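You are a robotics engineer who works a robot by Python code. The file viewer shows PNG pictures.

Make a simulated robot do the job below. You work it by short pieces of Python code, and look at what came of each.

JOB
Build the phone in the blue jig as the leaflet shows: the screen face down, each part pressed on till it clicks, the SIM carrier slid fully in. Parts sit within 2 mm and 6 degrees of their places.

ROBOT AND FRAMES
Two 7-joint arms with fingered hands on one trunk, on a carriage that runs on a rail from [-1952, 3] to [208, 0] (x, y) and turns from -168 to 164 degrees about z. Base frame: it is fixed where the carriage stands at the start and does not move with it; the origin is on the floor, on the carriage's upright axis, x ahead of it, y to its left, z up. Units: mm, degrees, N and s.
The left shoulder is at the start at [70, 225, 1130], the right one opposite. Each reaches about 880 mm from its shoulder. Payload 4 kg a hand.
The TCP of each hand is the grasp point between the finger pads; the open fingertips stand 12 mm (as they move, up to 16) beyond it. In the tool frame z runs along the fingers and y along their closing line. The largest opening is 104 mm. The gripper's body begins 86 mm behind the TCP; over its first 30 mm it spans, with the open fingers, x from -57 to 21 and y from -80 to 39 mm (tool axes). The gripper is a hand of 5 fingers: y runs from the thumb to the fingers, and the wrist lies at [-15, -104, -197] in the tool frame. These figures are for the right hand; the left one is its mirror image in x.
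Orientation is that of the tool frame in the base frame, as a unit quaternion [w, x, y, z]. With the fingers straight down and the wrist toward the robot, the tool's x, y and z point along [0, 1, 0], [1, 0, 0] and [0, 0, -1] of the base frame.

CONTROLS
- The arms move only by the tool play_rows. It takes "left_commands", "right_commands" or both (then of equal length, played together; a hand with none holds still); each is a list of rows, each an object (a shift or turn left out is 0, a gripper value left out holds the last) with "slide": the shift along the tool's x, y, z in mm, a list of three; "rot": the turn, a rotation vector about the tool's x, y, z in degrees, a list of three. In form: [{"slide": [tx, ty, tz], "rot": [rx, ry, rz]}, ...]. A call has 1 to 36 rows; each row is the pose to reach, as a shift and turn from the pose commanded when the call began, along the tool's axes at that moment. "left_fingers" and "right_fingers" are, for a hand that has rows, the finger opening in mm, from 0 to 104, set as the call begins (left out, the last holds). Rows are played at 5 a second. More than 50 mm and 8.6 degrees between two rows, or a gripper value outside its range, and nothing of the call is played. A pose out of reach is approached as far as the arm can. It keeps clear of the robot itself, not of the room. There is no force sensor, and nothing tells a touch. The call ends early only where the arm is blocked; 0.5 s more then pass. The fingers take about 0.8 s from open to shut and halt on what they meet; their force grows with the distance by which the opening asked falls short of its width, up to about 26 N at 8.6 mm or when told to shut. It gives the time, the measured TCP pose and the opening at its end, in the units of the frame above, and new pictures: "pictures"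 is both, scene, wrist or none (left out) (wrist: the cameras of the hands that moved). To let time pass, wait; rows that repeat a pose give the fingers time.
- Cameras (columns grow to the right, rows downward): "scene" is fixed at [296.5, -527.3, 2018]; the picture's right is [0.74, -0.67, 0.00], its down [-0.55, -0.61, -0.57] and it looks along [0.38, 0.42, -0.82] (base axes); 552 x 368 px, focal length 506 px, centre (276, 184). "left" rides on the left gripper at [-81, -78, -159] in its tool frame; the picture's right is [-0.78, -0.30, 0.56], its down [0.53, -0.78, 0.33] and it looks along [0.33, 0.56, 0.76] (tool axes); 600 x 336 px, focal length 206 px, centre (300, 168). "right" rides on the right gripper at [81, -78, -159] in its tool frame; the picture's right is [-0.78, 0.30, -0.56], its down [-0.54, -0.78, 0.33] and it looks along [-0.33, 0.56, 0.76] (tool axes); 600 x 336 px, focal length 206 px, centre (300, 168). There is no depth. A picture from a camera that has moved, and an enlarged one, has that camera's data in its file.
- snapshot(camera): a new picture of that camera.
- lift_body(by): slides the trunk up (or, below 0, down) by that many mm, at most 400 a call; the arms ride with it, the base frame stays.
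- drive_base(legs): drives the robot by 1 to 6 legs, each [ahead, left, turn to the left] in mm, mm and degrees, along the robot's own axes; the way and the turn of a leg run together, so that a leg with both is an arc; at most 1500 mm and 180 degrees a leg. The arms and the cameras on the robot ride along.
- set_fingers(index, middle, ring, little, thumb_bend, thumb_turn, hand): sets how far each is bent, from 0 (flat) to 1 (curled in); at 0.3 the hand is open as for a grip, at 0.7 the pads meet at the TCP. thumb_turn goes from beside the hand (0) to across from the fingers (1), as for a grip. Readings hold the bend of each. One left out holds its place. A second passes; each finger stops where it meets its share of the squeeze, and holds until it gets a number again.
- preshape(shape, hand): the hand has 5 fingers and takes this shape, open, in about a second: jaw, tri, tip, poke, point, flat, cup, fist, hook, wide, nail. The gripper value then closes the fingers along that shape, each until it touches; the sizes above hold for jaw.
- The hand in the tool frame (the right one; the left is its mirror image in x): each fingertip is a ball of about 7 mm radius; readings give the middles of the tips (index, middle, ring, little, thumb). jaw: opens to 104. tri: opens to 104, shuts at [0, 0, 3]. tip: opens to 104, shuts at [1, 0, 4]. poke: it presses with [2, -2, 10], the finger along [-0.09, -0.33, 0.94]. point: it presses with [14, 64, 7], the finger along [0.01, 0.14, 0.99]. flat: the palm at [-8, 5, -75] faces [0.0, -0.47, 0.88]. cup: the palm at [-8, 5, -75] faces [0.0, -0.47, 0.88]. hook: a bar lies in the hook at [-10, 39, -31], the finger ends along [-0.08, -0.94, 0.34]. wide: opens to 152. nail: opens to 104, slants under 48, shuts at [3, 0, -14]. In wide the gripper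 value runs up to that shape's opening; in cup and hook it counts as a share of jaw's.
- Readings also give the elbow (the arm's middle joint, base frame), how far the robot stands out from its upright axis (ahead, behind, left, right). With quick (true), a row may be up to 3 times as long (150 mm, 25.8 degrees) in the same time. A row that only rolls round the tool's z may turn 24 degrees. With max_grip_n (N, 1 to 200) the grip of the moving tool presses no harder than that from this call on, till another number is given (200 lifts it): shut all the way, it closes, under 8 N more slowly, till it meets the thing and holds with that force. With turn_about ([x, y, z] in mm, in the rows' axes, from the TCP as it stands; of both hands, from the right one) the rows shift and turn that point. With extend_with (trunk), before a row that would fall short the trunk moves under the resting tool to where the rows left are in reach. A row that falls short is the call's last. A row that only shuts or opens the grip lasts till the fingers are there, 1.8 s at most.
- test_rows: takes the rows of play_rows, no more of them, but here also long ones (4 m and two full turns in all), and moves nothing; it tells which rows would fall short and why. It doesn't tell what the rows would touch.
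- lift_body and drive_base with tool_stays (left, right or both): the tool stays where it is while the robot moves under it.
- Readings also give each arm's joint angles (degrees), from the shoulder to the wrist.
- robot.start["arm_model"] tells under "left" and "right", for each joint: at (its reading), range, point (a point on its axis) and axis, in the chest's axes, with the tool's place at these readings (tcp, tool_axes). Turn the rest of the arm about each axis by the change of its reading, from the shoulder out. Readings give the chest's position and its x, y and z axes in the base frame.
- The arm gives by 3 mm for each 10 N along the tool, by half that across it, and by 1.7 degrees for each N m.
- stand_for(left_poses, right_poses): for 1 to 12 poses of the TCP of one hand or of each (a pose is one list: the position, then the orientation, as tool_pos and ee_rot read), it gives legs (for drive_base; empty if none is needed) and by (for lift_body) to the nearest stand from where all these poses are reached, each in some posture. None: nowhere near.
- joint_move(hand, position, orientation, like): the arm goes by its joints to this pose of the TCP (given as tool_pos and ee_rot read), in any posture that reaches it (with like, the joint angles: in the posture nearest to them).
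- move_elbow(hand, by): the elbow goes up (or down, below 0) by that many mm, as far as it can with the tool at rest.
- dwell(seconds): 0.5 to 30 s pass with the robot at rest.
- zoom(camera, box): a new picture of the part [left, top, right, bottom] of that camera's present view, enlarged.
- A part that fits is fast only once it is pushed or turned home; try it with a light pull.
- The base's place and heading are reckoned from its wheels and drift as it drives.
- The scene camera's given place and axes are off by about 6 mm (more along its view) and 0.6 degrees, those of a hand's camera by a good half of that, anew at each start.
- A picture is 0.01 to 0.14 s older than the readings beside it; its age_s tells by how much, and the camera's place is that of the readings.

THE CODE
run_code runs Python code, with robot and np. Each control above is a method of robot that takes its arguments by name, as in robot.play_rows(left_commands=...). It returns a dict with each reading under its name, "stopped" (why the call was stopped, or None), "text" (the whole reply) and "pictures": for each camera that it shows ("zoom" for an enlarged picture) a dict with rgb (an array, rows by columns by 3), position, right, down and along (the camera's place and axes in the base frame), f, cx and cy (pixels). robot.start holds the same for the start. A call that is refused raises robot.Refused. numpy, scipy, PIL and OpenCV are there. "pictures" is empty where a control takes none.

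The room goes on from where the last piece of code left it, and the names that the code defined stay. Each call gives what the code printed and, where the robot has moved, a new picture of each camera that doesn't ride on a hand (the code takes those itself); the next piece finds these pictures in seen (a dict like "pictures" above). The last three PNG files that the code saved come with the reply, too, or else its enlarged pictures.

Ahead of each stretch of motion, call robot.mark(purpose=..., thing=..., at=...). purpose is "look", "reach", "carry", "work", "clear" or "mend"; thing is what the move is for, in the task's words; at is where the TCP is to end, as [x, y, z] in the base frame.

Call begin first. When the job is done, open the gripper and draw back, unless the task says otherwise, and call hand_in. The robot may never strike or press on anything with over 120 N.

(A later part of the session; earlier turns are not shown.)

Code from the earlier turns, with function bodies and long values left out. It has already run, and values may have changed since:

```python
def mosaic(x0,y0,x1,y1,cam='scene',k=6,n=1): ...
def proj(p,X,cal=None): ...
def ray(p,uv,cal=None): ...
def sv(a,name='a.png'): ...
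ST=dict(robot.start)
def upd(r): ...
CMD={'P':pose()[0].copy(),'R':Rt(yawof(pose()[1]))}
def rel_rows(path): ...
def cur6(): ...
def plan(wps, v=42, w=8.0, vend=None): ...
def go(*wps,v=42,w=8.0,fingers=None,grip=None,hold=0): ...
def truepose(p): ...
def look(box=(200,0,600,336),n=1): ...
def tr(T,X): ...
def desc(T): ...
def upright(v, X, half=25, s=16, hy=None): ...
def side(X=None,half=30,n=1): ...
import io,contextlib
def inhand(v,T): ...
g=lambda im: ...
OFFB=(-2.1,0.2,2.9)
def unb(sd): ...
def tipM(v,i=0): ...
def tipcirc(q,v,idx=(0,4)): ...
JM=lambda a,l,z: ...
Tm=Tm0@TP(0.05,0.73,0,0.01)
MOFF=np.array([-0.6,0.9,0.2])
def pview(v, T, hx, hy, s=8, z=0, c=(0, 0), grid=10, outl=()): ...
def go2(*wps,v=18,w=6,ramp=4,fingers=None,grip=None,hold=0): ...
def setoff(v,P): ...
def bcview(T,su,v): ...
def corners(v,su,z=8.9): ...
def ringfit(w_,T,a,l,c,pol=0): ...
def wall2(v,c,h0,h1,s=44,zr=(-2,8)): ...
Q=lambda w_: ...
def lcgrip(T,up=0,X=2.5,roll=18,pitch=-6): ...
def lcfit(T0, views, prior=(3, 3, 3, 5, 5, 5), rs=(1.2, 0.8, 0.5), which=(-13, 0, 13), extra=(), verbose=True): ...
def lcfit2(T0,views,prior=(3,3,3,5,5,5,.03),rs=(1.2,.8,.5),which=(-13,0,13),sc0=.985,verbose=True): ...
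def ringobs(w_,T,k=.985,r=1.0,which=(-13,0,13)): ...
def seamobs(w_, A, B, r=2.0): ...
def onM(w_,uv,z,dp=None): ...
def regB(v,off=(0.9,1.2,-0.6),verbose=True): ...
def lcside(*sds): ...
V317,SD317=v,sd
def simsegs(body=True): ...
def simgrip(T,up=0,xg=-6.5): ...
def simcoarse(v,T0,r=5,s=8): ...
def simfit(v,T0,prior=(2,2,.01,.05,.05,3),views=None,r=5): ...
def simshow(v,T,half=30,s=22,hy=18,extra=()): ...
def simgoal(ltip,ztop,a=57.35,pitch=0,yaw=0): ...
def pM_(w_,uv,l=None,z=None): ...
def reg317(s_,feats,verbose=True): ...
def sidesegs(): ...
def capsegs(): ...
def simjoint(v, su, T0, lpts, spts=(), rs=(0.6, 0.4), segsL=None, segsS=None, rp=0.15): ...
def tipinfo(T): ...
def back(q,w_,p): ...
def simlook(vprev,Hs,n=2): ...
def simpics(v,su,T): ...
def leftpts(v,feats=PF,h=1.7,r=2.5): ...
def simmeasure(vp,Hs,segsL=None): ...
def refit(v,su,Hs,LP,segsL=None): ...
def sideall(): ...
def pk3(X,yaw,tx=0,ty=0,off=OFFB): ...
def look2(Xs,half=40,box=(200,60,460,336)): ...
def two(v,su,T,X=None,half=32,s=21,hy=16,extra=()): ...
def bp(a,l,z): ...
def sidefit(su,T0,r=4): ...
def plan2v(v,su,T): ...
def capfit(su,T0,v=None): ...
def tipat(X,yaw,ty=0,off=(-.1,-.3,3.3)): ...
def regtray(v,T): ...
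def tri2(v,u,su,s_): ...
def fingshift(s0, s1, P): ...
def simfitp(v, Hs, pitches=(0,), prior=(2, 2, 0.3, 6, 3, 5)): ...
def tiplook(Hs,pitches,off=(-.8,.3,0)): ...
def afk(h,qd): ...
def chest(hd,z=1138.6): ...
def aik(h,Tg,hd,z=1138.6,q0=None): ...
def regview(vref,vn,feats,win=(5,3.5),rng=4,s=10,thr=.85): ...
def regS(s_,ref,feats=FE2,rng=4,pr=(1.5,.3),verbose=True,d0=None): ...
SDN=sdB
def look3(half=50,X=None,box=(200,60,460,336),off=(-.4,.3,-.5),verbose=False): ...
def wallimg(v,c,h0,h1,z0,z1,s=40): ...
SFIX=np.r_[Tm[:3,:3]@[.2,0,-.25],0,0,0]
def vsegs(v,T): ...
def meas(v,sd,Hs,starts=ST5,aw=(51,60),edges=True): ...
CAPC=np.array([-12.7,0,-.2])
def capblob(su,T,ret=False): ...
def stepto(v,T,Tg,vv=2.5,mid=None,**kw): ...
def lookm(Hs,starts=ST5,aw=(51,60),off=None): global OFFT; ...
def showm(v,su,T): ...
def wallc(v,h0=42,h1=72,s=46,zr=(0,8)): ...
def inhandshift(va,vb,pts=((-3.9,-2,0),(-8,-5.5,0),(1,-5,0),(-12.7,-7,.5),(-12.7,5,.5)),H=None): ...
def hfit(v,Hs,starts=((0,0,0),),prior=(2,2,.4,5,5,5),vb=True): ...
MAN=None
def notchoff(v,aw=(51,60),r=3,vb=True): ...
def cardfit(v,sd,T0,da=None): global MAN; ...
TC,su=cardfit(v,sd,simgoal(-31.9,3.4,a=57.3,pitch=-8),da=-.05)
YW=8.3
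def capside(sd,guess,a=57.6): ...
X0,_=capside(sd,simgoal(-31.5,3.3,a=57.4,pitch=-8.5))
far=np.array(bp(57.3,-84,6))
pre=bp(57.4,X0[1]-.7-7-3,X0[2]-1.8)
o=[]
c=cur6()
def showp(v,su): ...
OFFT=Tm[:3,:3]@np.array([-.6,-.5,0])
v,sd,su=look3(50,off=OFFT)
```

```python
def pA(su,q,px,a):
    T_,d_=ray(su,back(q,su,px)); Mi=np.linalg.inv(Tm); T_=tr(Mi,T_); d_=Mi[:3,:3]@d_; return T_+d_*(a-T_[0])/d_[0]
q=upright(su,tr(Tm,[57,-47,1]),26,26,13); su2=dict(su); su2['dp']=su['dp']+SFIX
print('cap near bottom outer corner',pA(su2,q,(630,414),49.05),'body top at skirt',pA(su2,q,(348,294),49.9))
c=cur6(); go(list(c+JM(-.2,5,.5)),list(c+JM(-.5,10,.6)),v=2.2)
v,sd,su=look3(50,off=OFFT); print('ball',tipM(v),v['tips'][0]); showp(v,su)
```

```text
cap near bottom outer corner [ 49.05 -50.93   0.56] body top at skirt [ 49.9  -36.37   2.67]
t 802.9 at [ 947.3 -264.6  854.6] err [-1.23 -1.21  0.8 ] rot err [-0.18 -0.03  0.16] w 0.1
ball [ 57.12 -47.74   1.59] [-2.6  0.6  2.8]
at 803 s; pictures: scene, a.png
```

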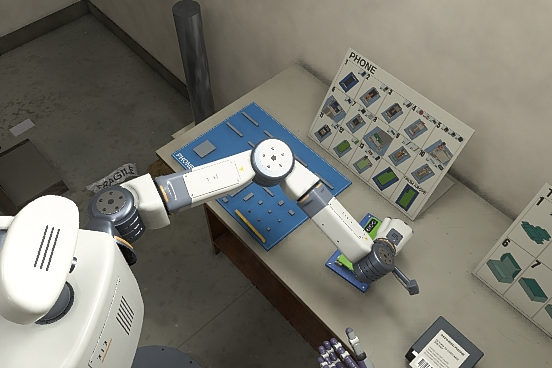

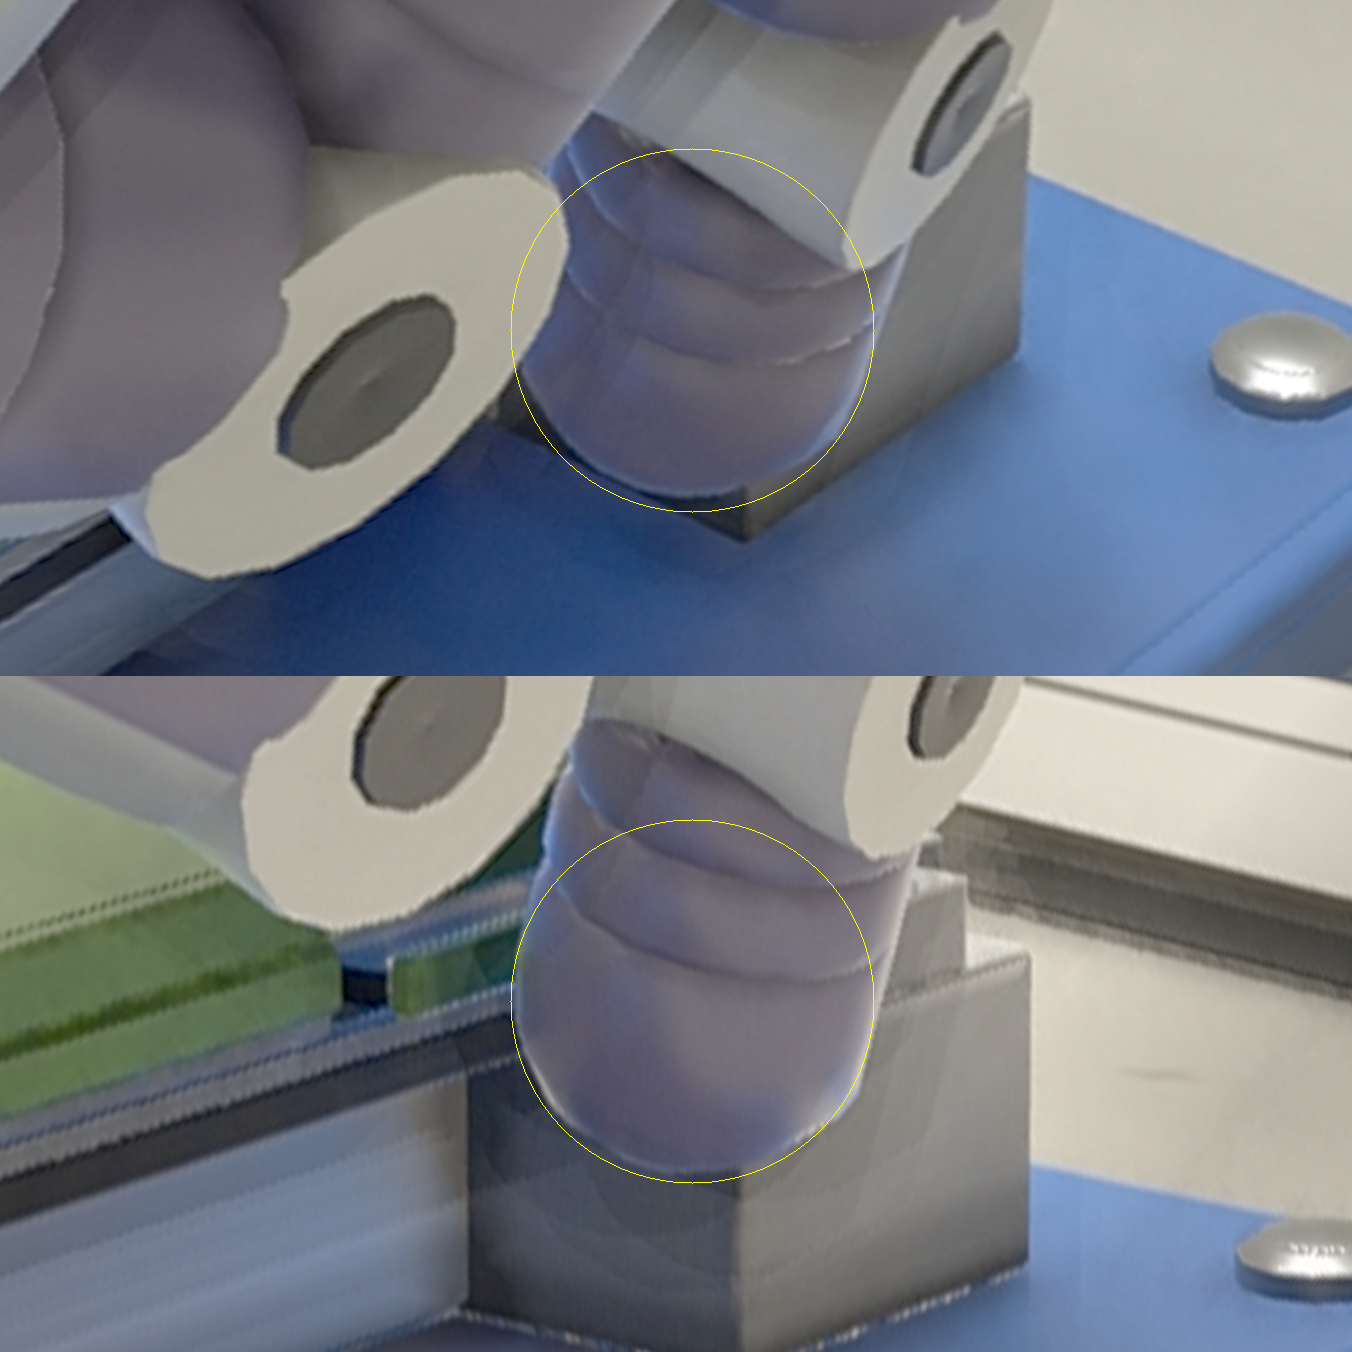

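```python
q=upright(su,tr(Tm,[57,-47,1]),26,26,13); su2=dict(su); su2['dp']=su['dp']+SFIX
print('cap near bottom outer corner',pA(su2,q,(410,339),49.05)); SDp=sd; Vp=v
c=cur6(); go(list(c+JM(-.6,1.5,.2)),list(c+JM(-.8,4.5,.3)),v=1.2)
v,sd,su=look3(50,off=OFFT); print('ball',tipM(v),v['tips'][0])
def sidecmp(*sds,X=(54,-40,2),half=17,s=40,hy=6):
    o=[]
    for s_ in sds:
        s2=unb(s_); s2['dp']=s2['dp']+SFIX; o.append(g(upright(s2,tr(Tm,X),half,s,hy)['rgb']))
    sv(np.vstack(o),'a.png')
sidecmp(SDN,SDp,sd)
```

```text
cap near bottom outer corner [ 49.05 -40.17   1.69]
t 804.1 at [ 945.9 -261.1  854.7] err [-1.2  -2.05  0.6 ] rot err [-0.09 -0.11  0.17] w 0.1
ball [ 56.31 -43.25   1.89] [-2.6  0.6  2.8]
at 804 s; pictures: scene, a.png
```

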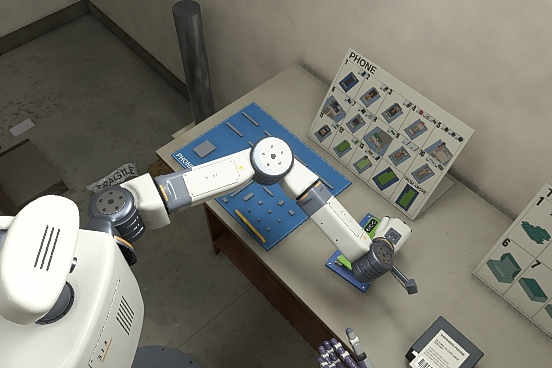

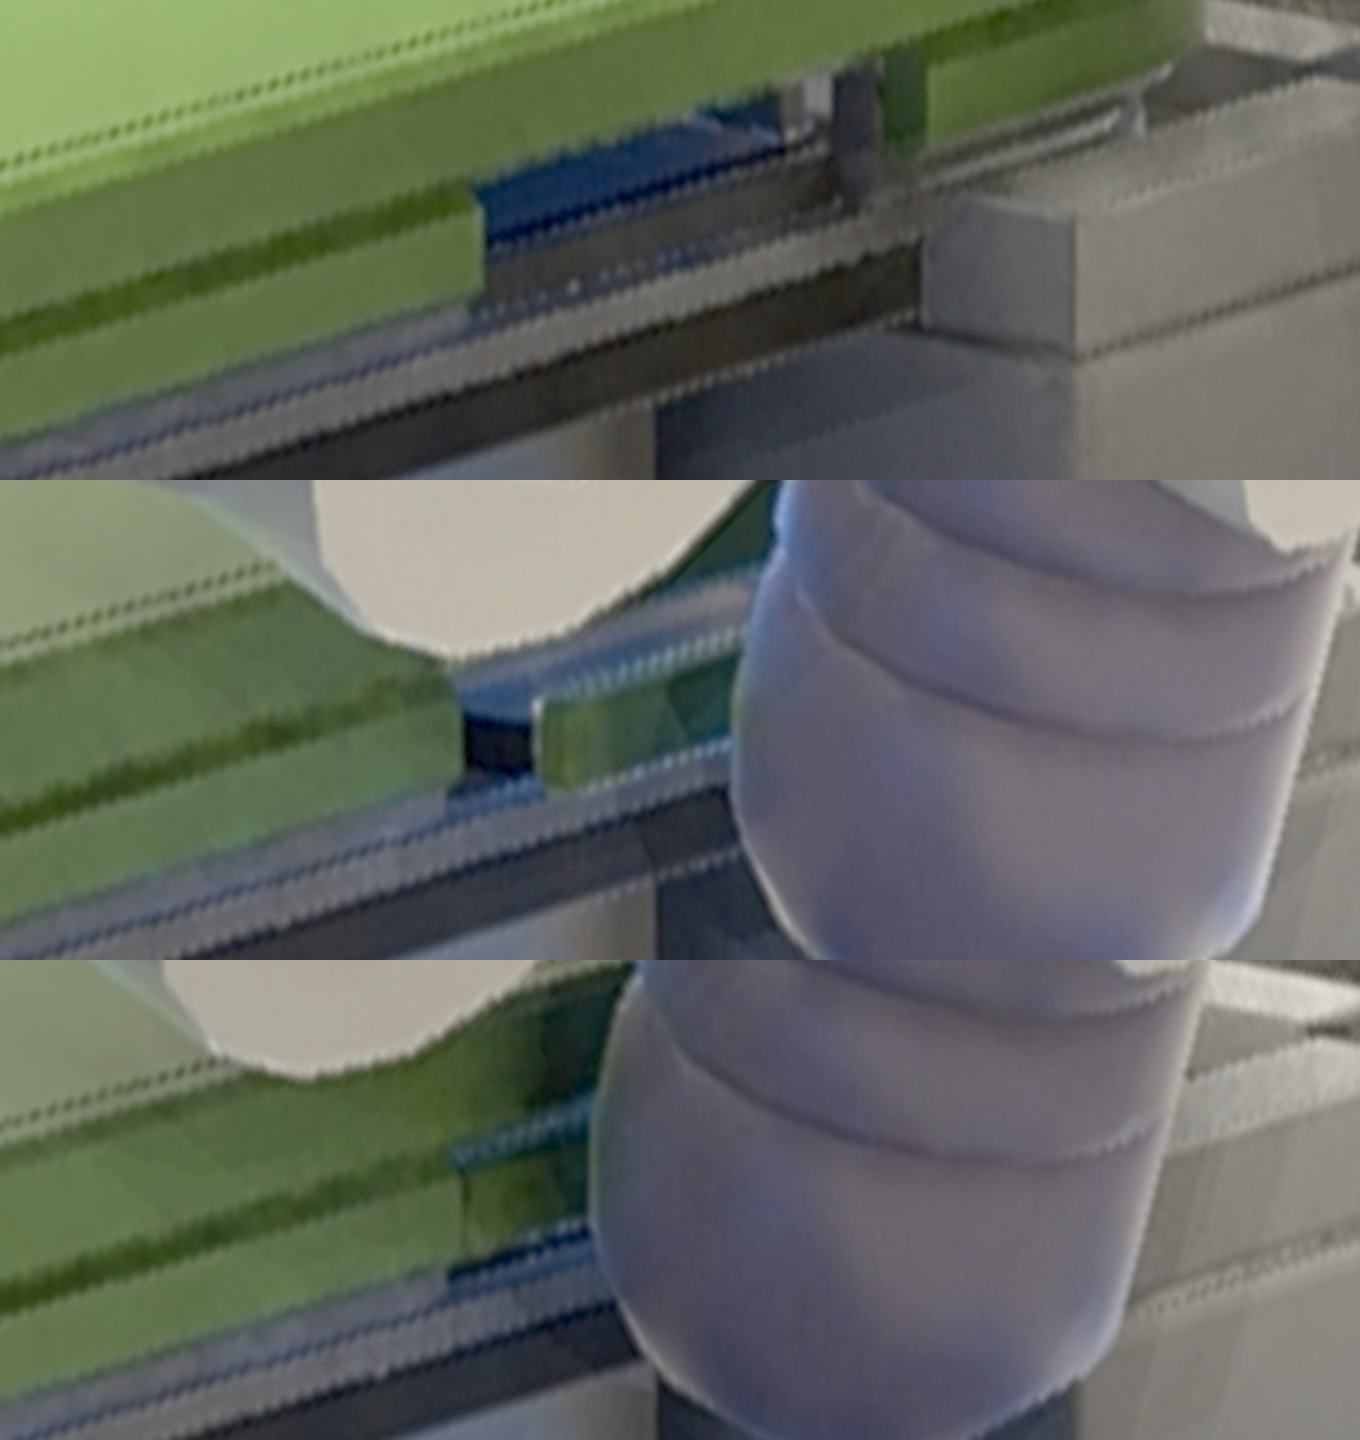

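```python
SDq=sd; c=cur6(); go(list(c+JM(0,2.2,.2)),v=1.1,hold=1)
v,sd,su=look3(50,off=OFFT); print('ball',tipM(v),v['tips'][0]); SDr=sd
sidecmp(SDq,sd,X=(51,-39,2),half=11,s=62,hy=5.5)
```

```text
t 805.2 at [ 946.9 -259.7  856.3] err [ 0.12 -2.82  2.  ] rot err [-0.22 -0.07 -0.1 ] w 0.1
ball [ 54.66 -40.11   2.44] [-1.6 -0.9  2.1]
at 805 s; pictures: scene, a.png
```

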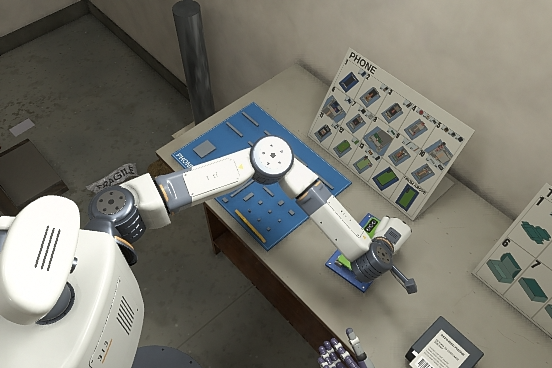

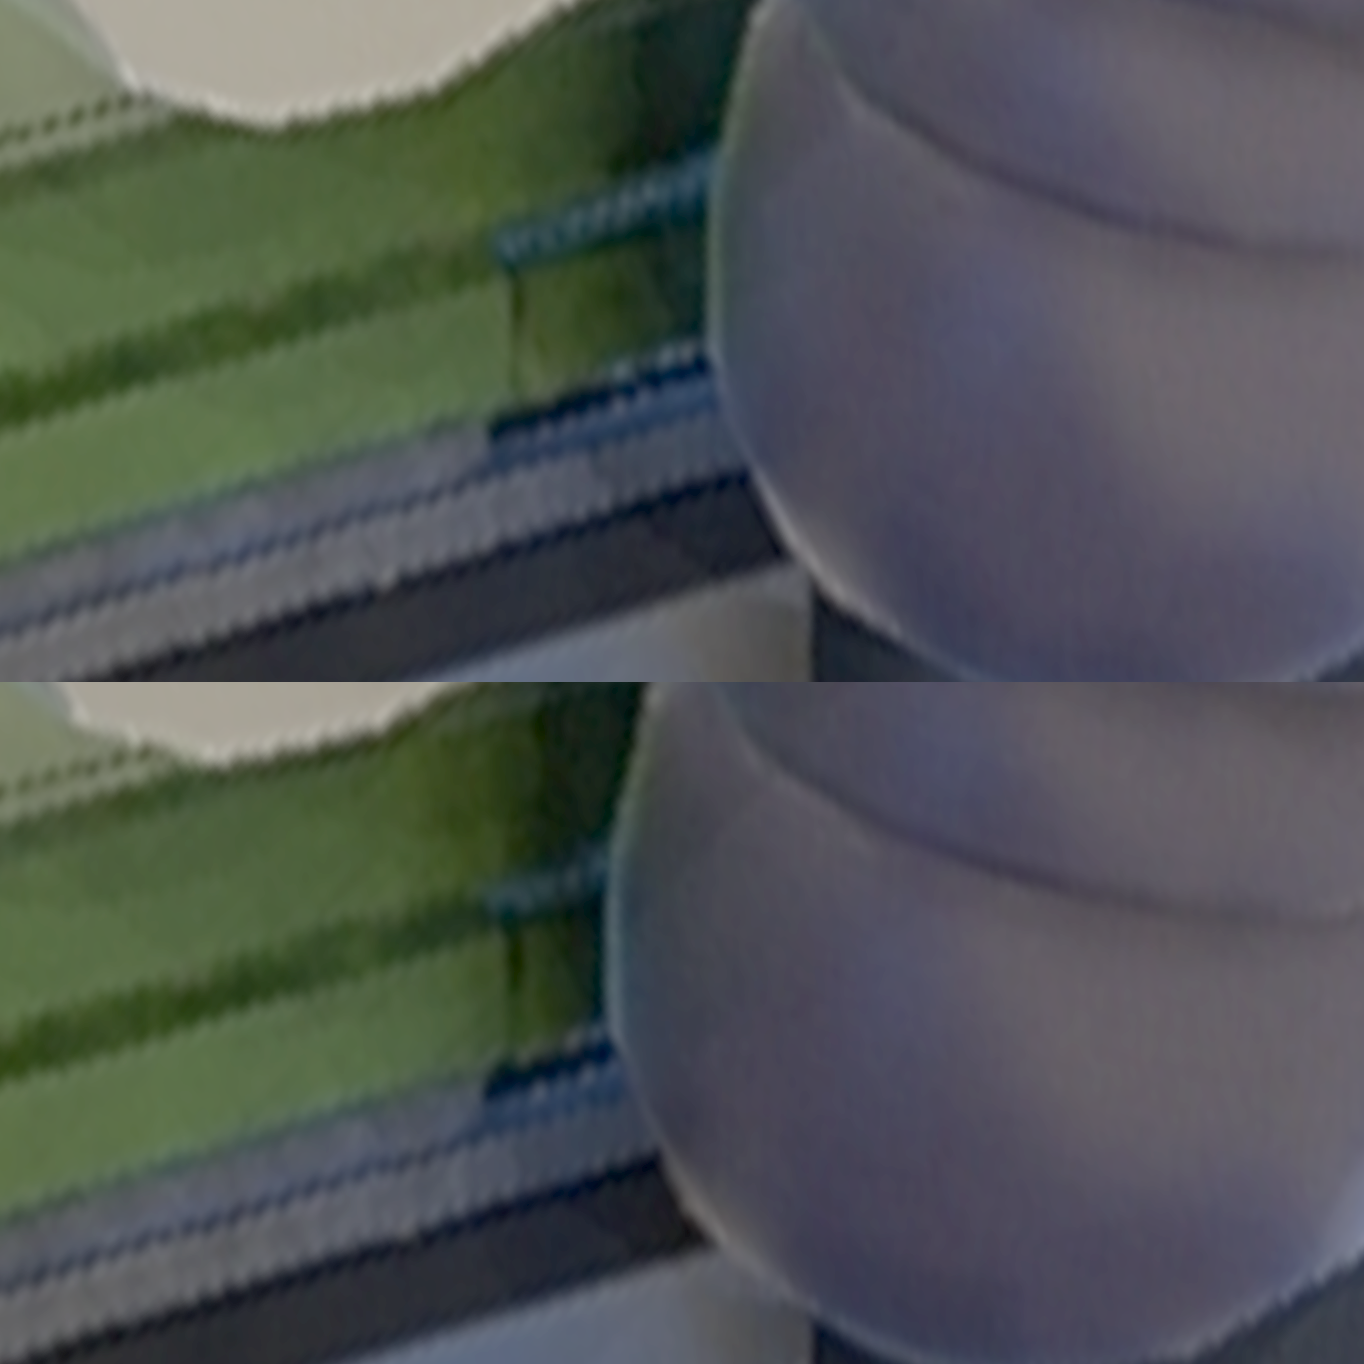

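```python
c=cur6(); far=c+JM(12,-40,22); far[4]=-12
robot.mark(purpose='clear',thing='SIM carrier',at=list(far[:3]))
go2(list(c+JM(0,-7,-.2)),list(c+JM(3,-20,5)),list(far),v=12,w=5,ramp=3)
v,sd,su=look3(50,off=OFFT,box=(150,20,500,336),verbose=True); SDz,Vz=sd,v
s2=unb(sd); s2['dp']=s2['dp']+SFIX
sv(np.vstack([wall2(unb(SD317),-38.6,42,72,s=46,zr=(-3,8)),wall2(s2,-38.6,42,72,s=46,zr=(-3,8)),wall2(v,-38.6,42,72,s=46,zr=(-3,8))]),'b.png')
sidecmp(SDN,sd,X=(56,-40,2),half=24,s=28,hy=11)
```

```text
rows 8 t 807.3 at [ 962.  -295.7  877. ] err [-2.43 -0.98  0.7 ] w 0.1
regS 9 res px [3.2 0.3 0.6 0.3 3.4 2.  0.3 1.8 0.1] dp [-1.36 -0.22 -0.1  -0.06 -0.19 -0.13]
at 807 s; pictures: scene, b.png, a.png
```

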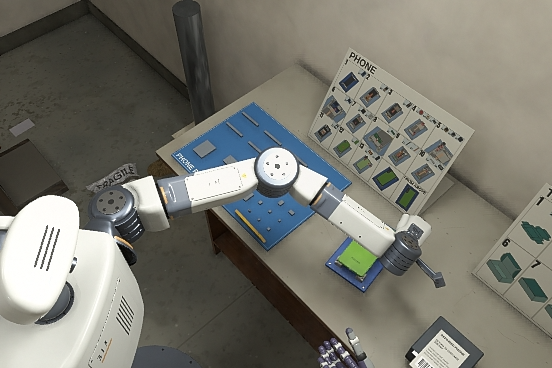

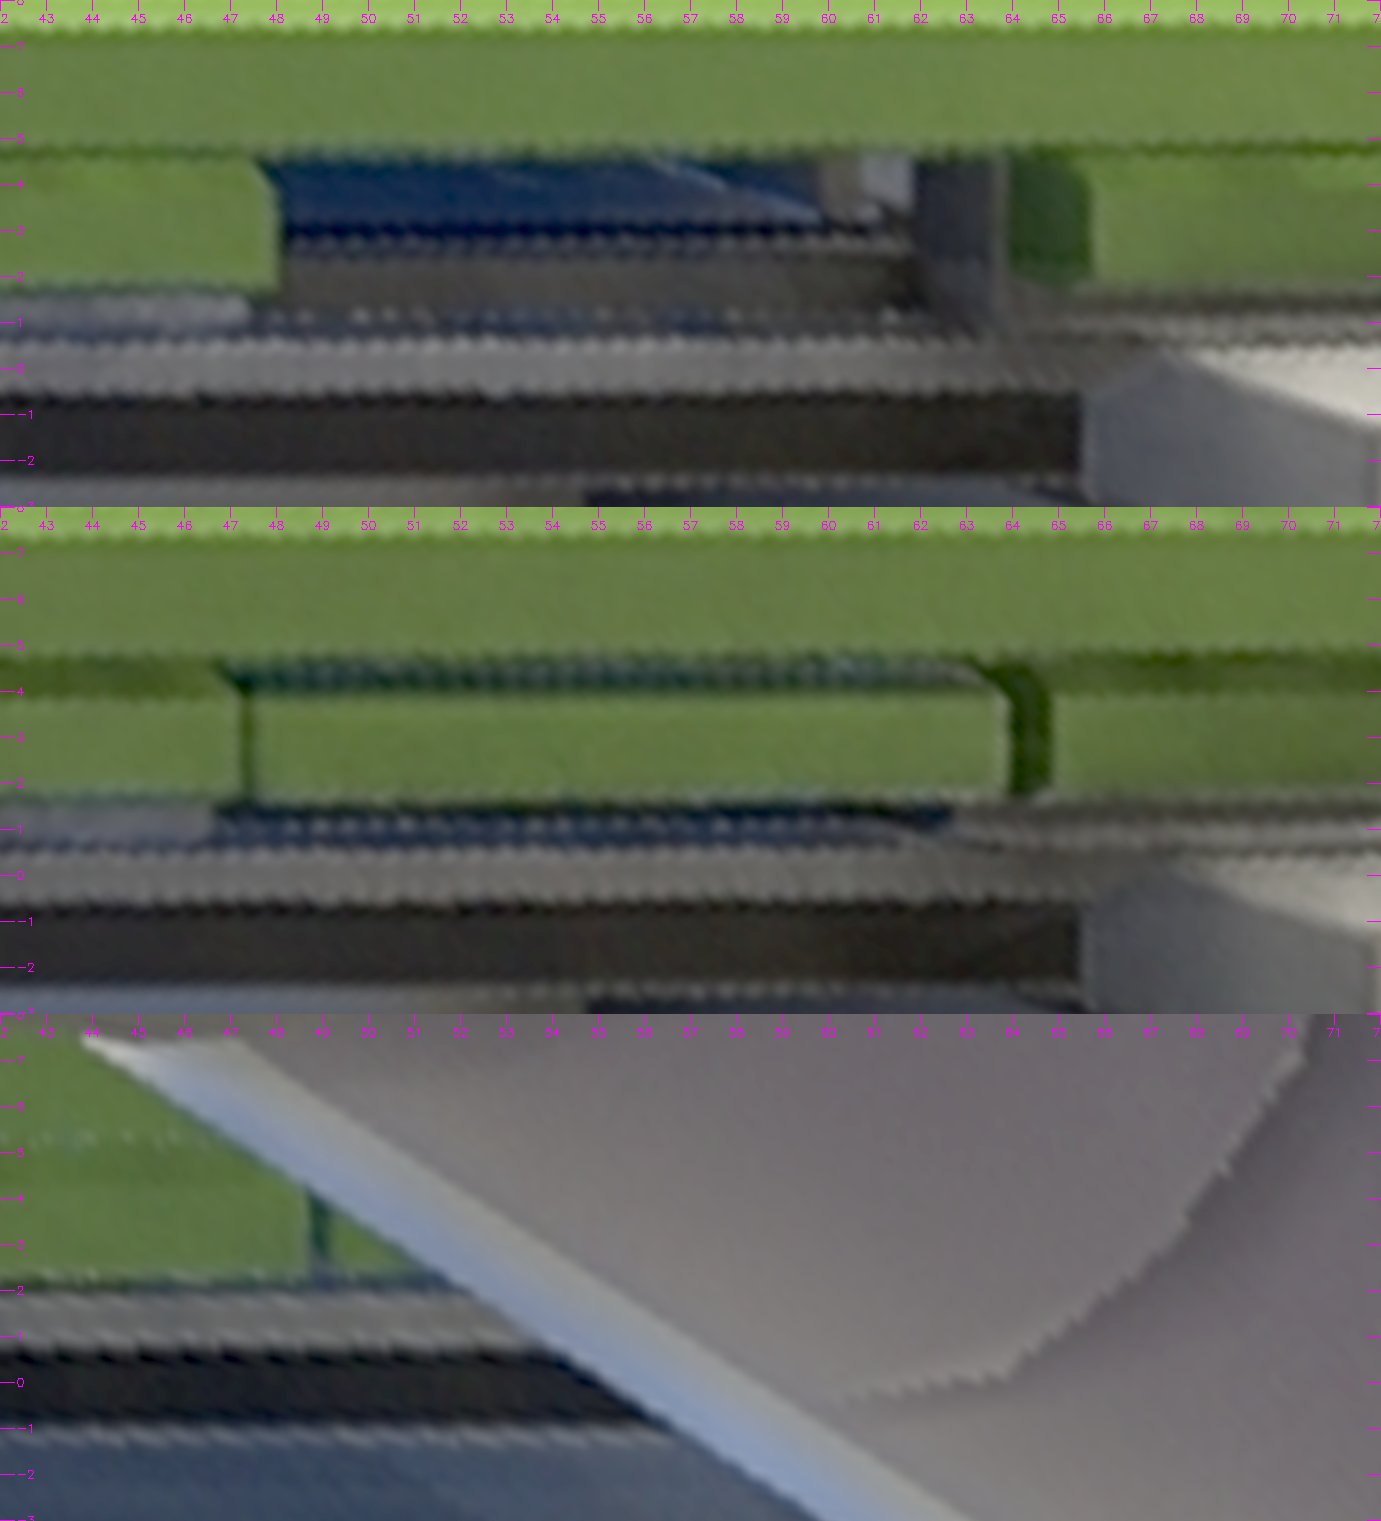

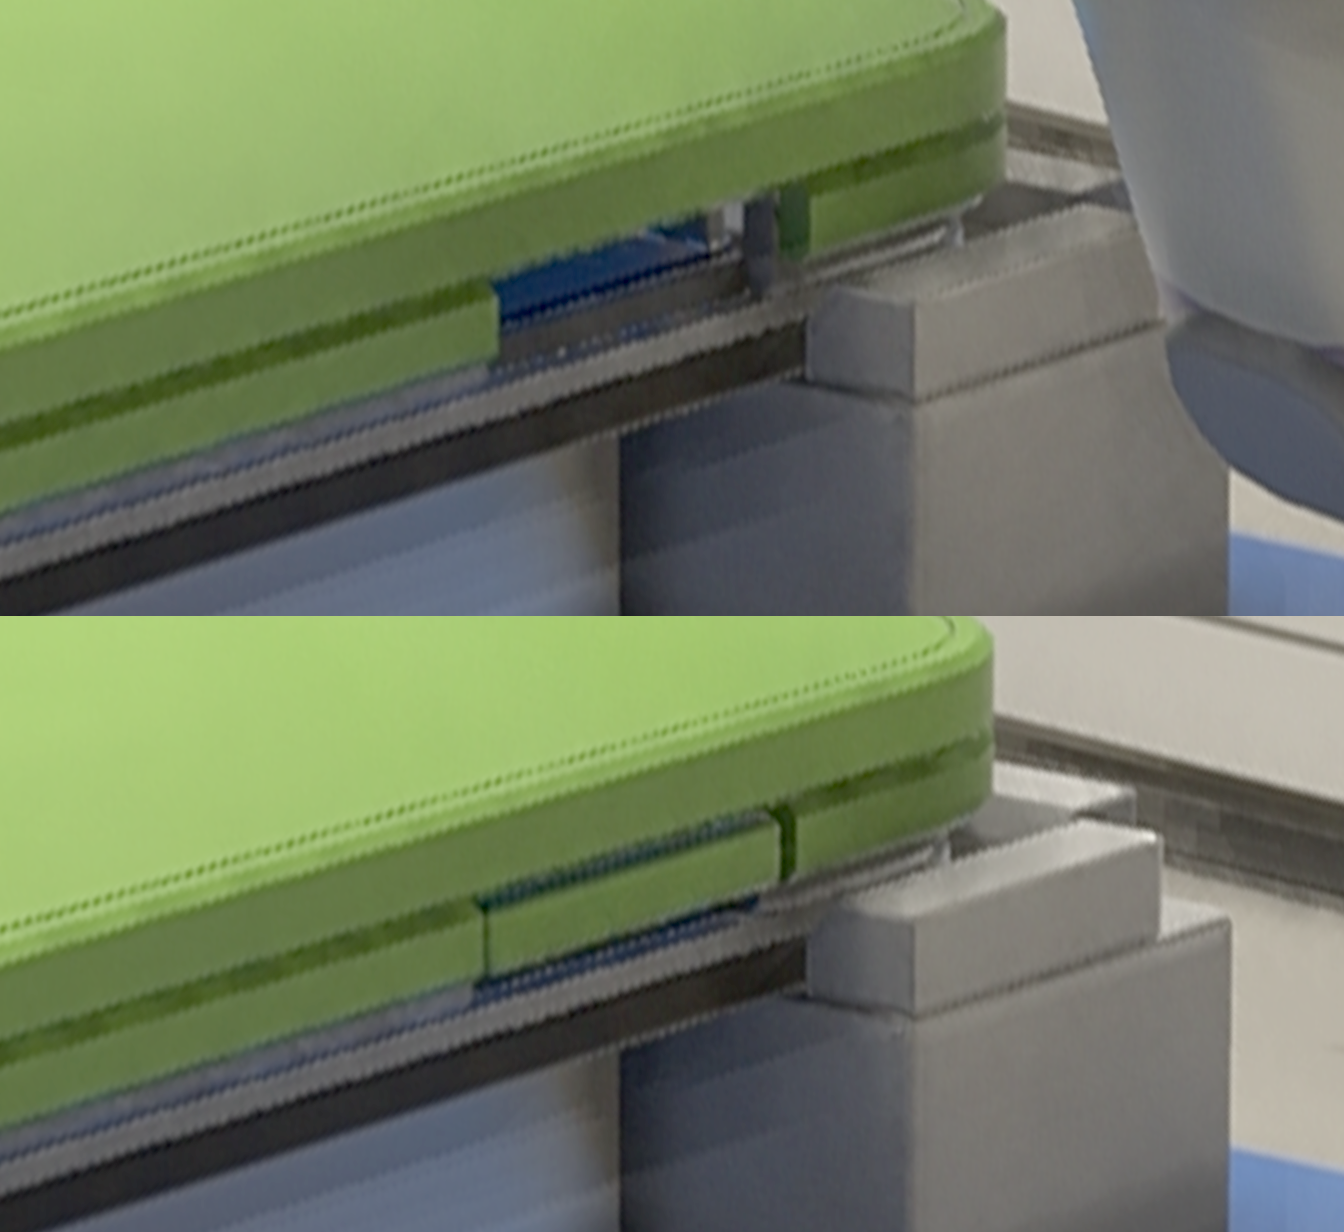

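```python
c=cur6(); w1=[935,-285,950,8,-6,6]; w2=[790,-120,1020,5,0,0]
print(robot.test_rows(left_commands=rel_rows(plan([w1,w2],40,7)))['text'].split('\n')[0])
robot.mark(purpose='clear',thing='phone',at=w2[:3])
go2(w1,w2,v=40,w=7,ramp=3)
upd(robot.preshape(shape='jaw',hand='left')); print(ST['left_grip_width'],ST['right_grip_width'])
sc=mosaic(150,60,470,330,'scene',k=4)
sv(sc['rgb'],'a.png')
vf=look((0,0,600,336)); 
with contextlib.redirect_stdout(io.StringIO()): sf=side(tr(Tm,[0,0,0]),110)
a=pview(vf,Tm,110,65,s=6,z=7.85,grid=0); b=g(upright(unb(sf),tr(Tm,[-5,0,0]),82,8,34)['rgb'])
W_=min(a.shape[1],b.shape[1]); sv(np.vstack([a[:,:W_],b[:,:W_]]),'b.png')
```

```text
every row is in reach
rows 12 t 810.1 at [ 785.5 -118.9 1022.7] err [-4.5  1.1  2.7] w 0.1
94.1 103.7
at 863 s; pictures: scene, a.png, b.png
```

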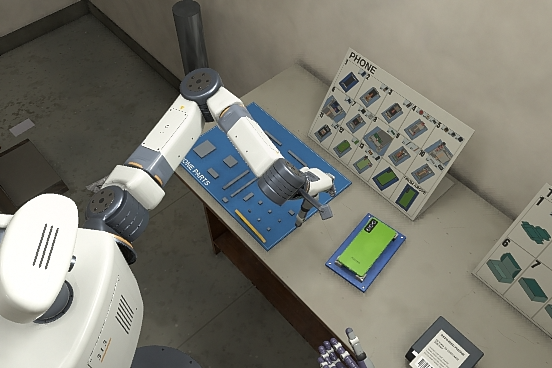

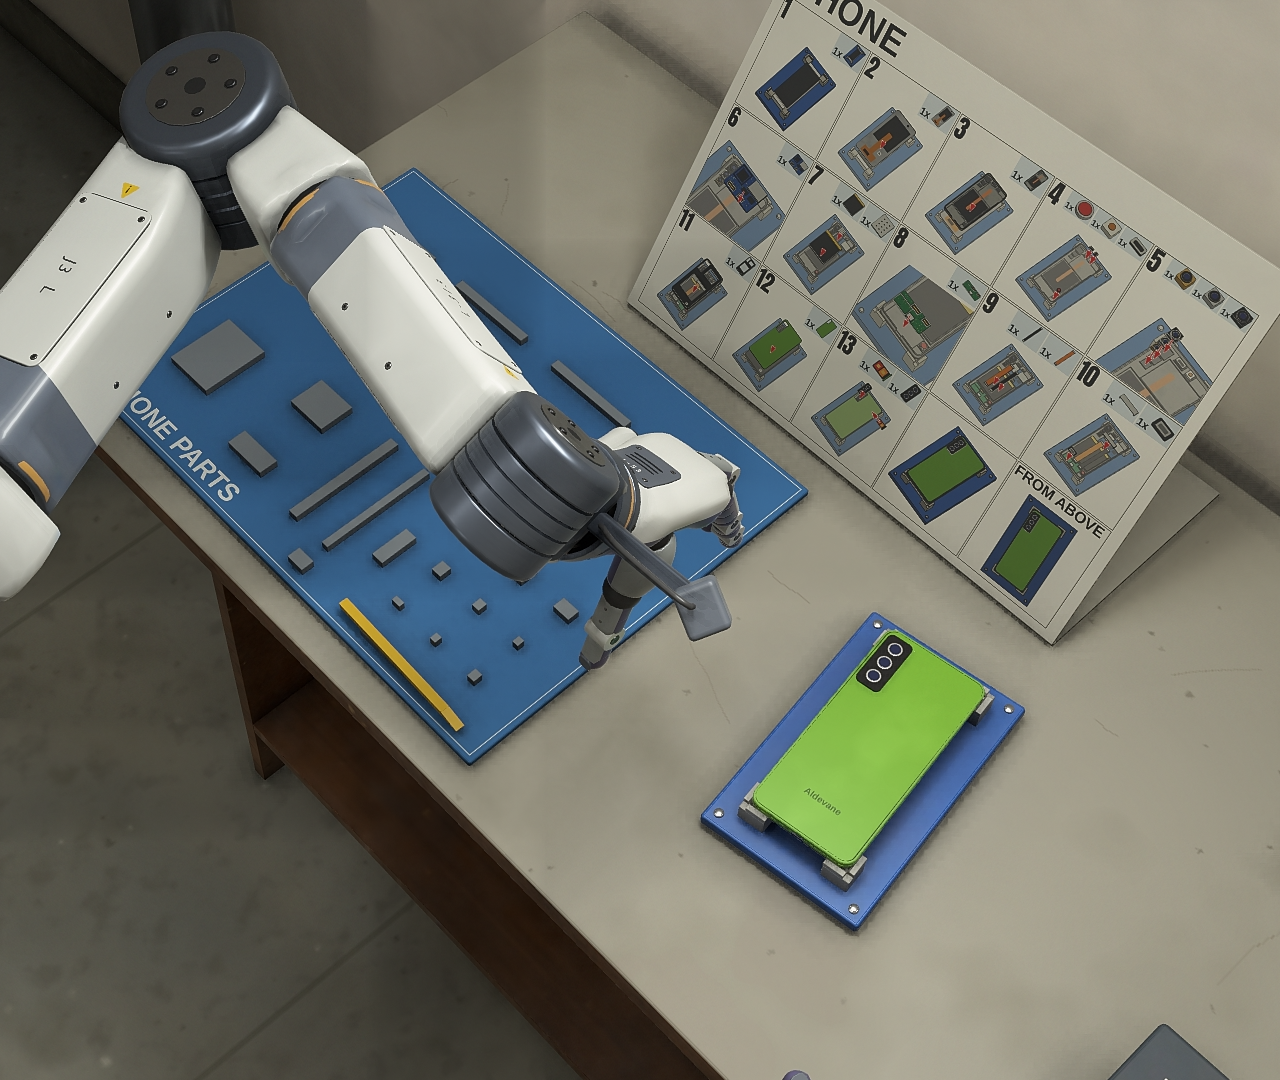

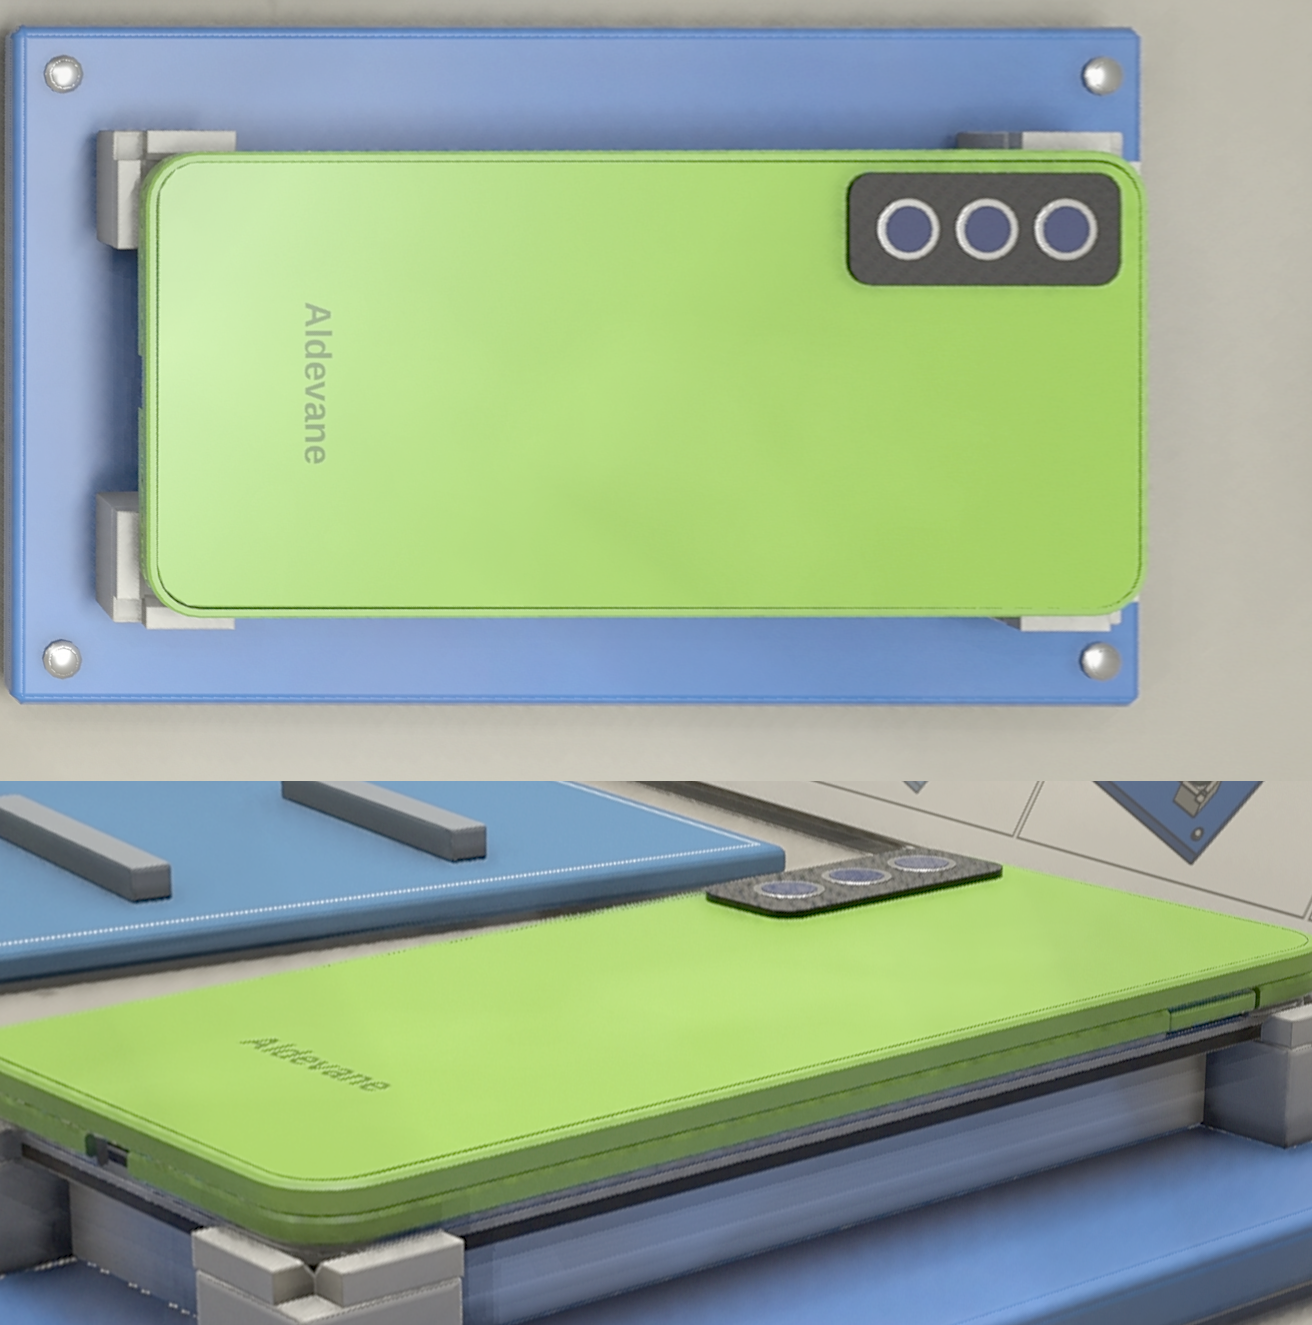

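Request:
hand_in()

```text
Handed in.
```

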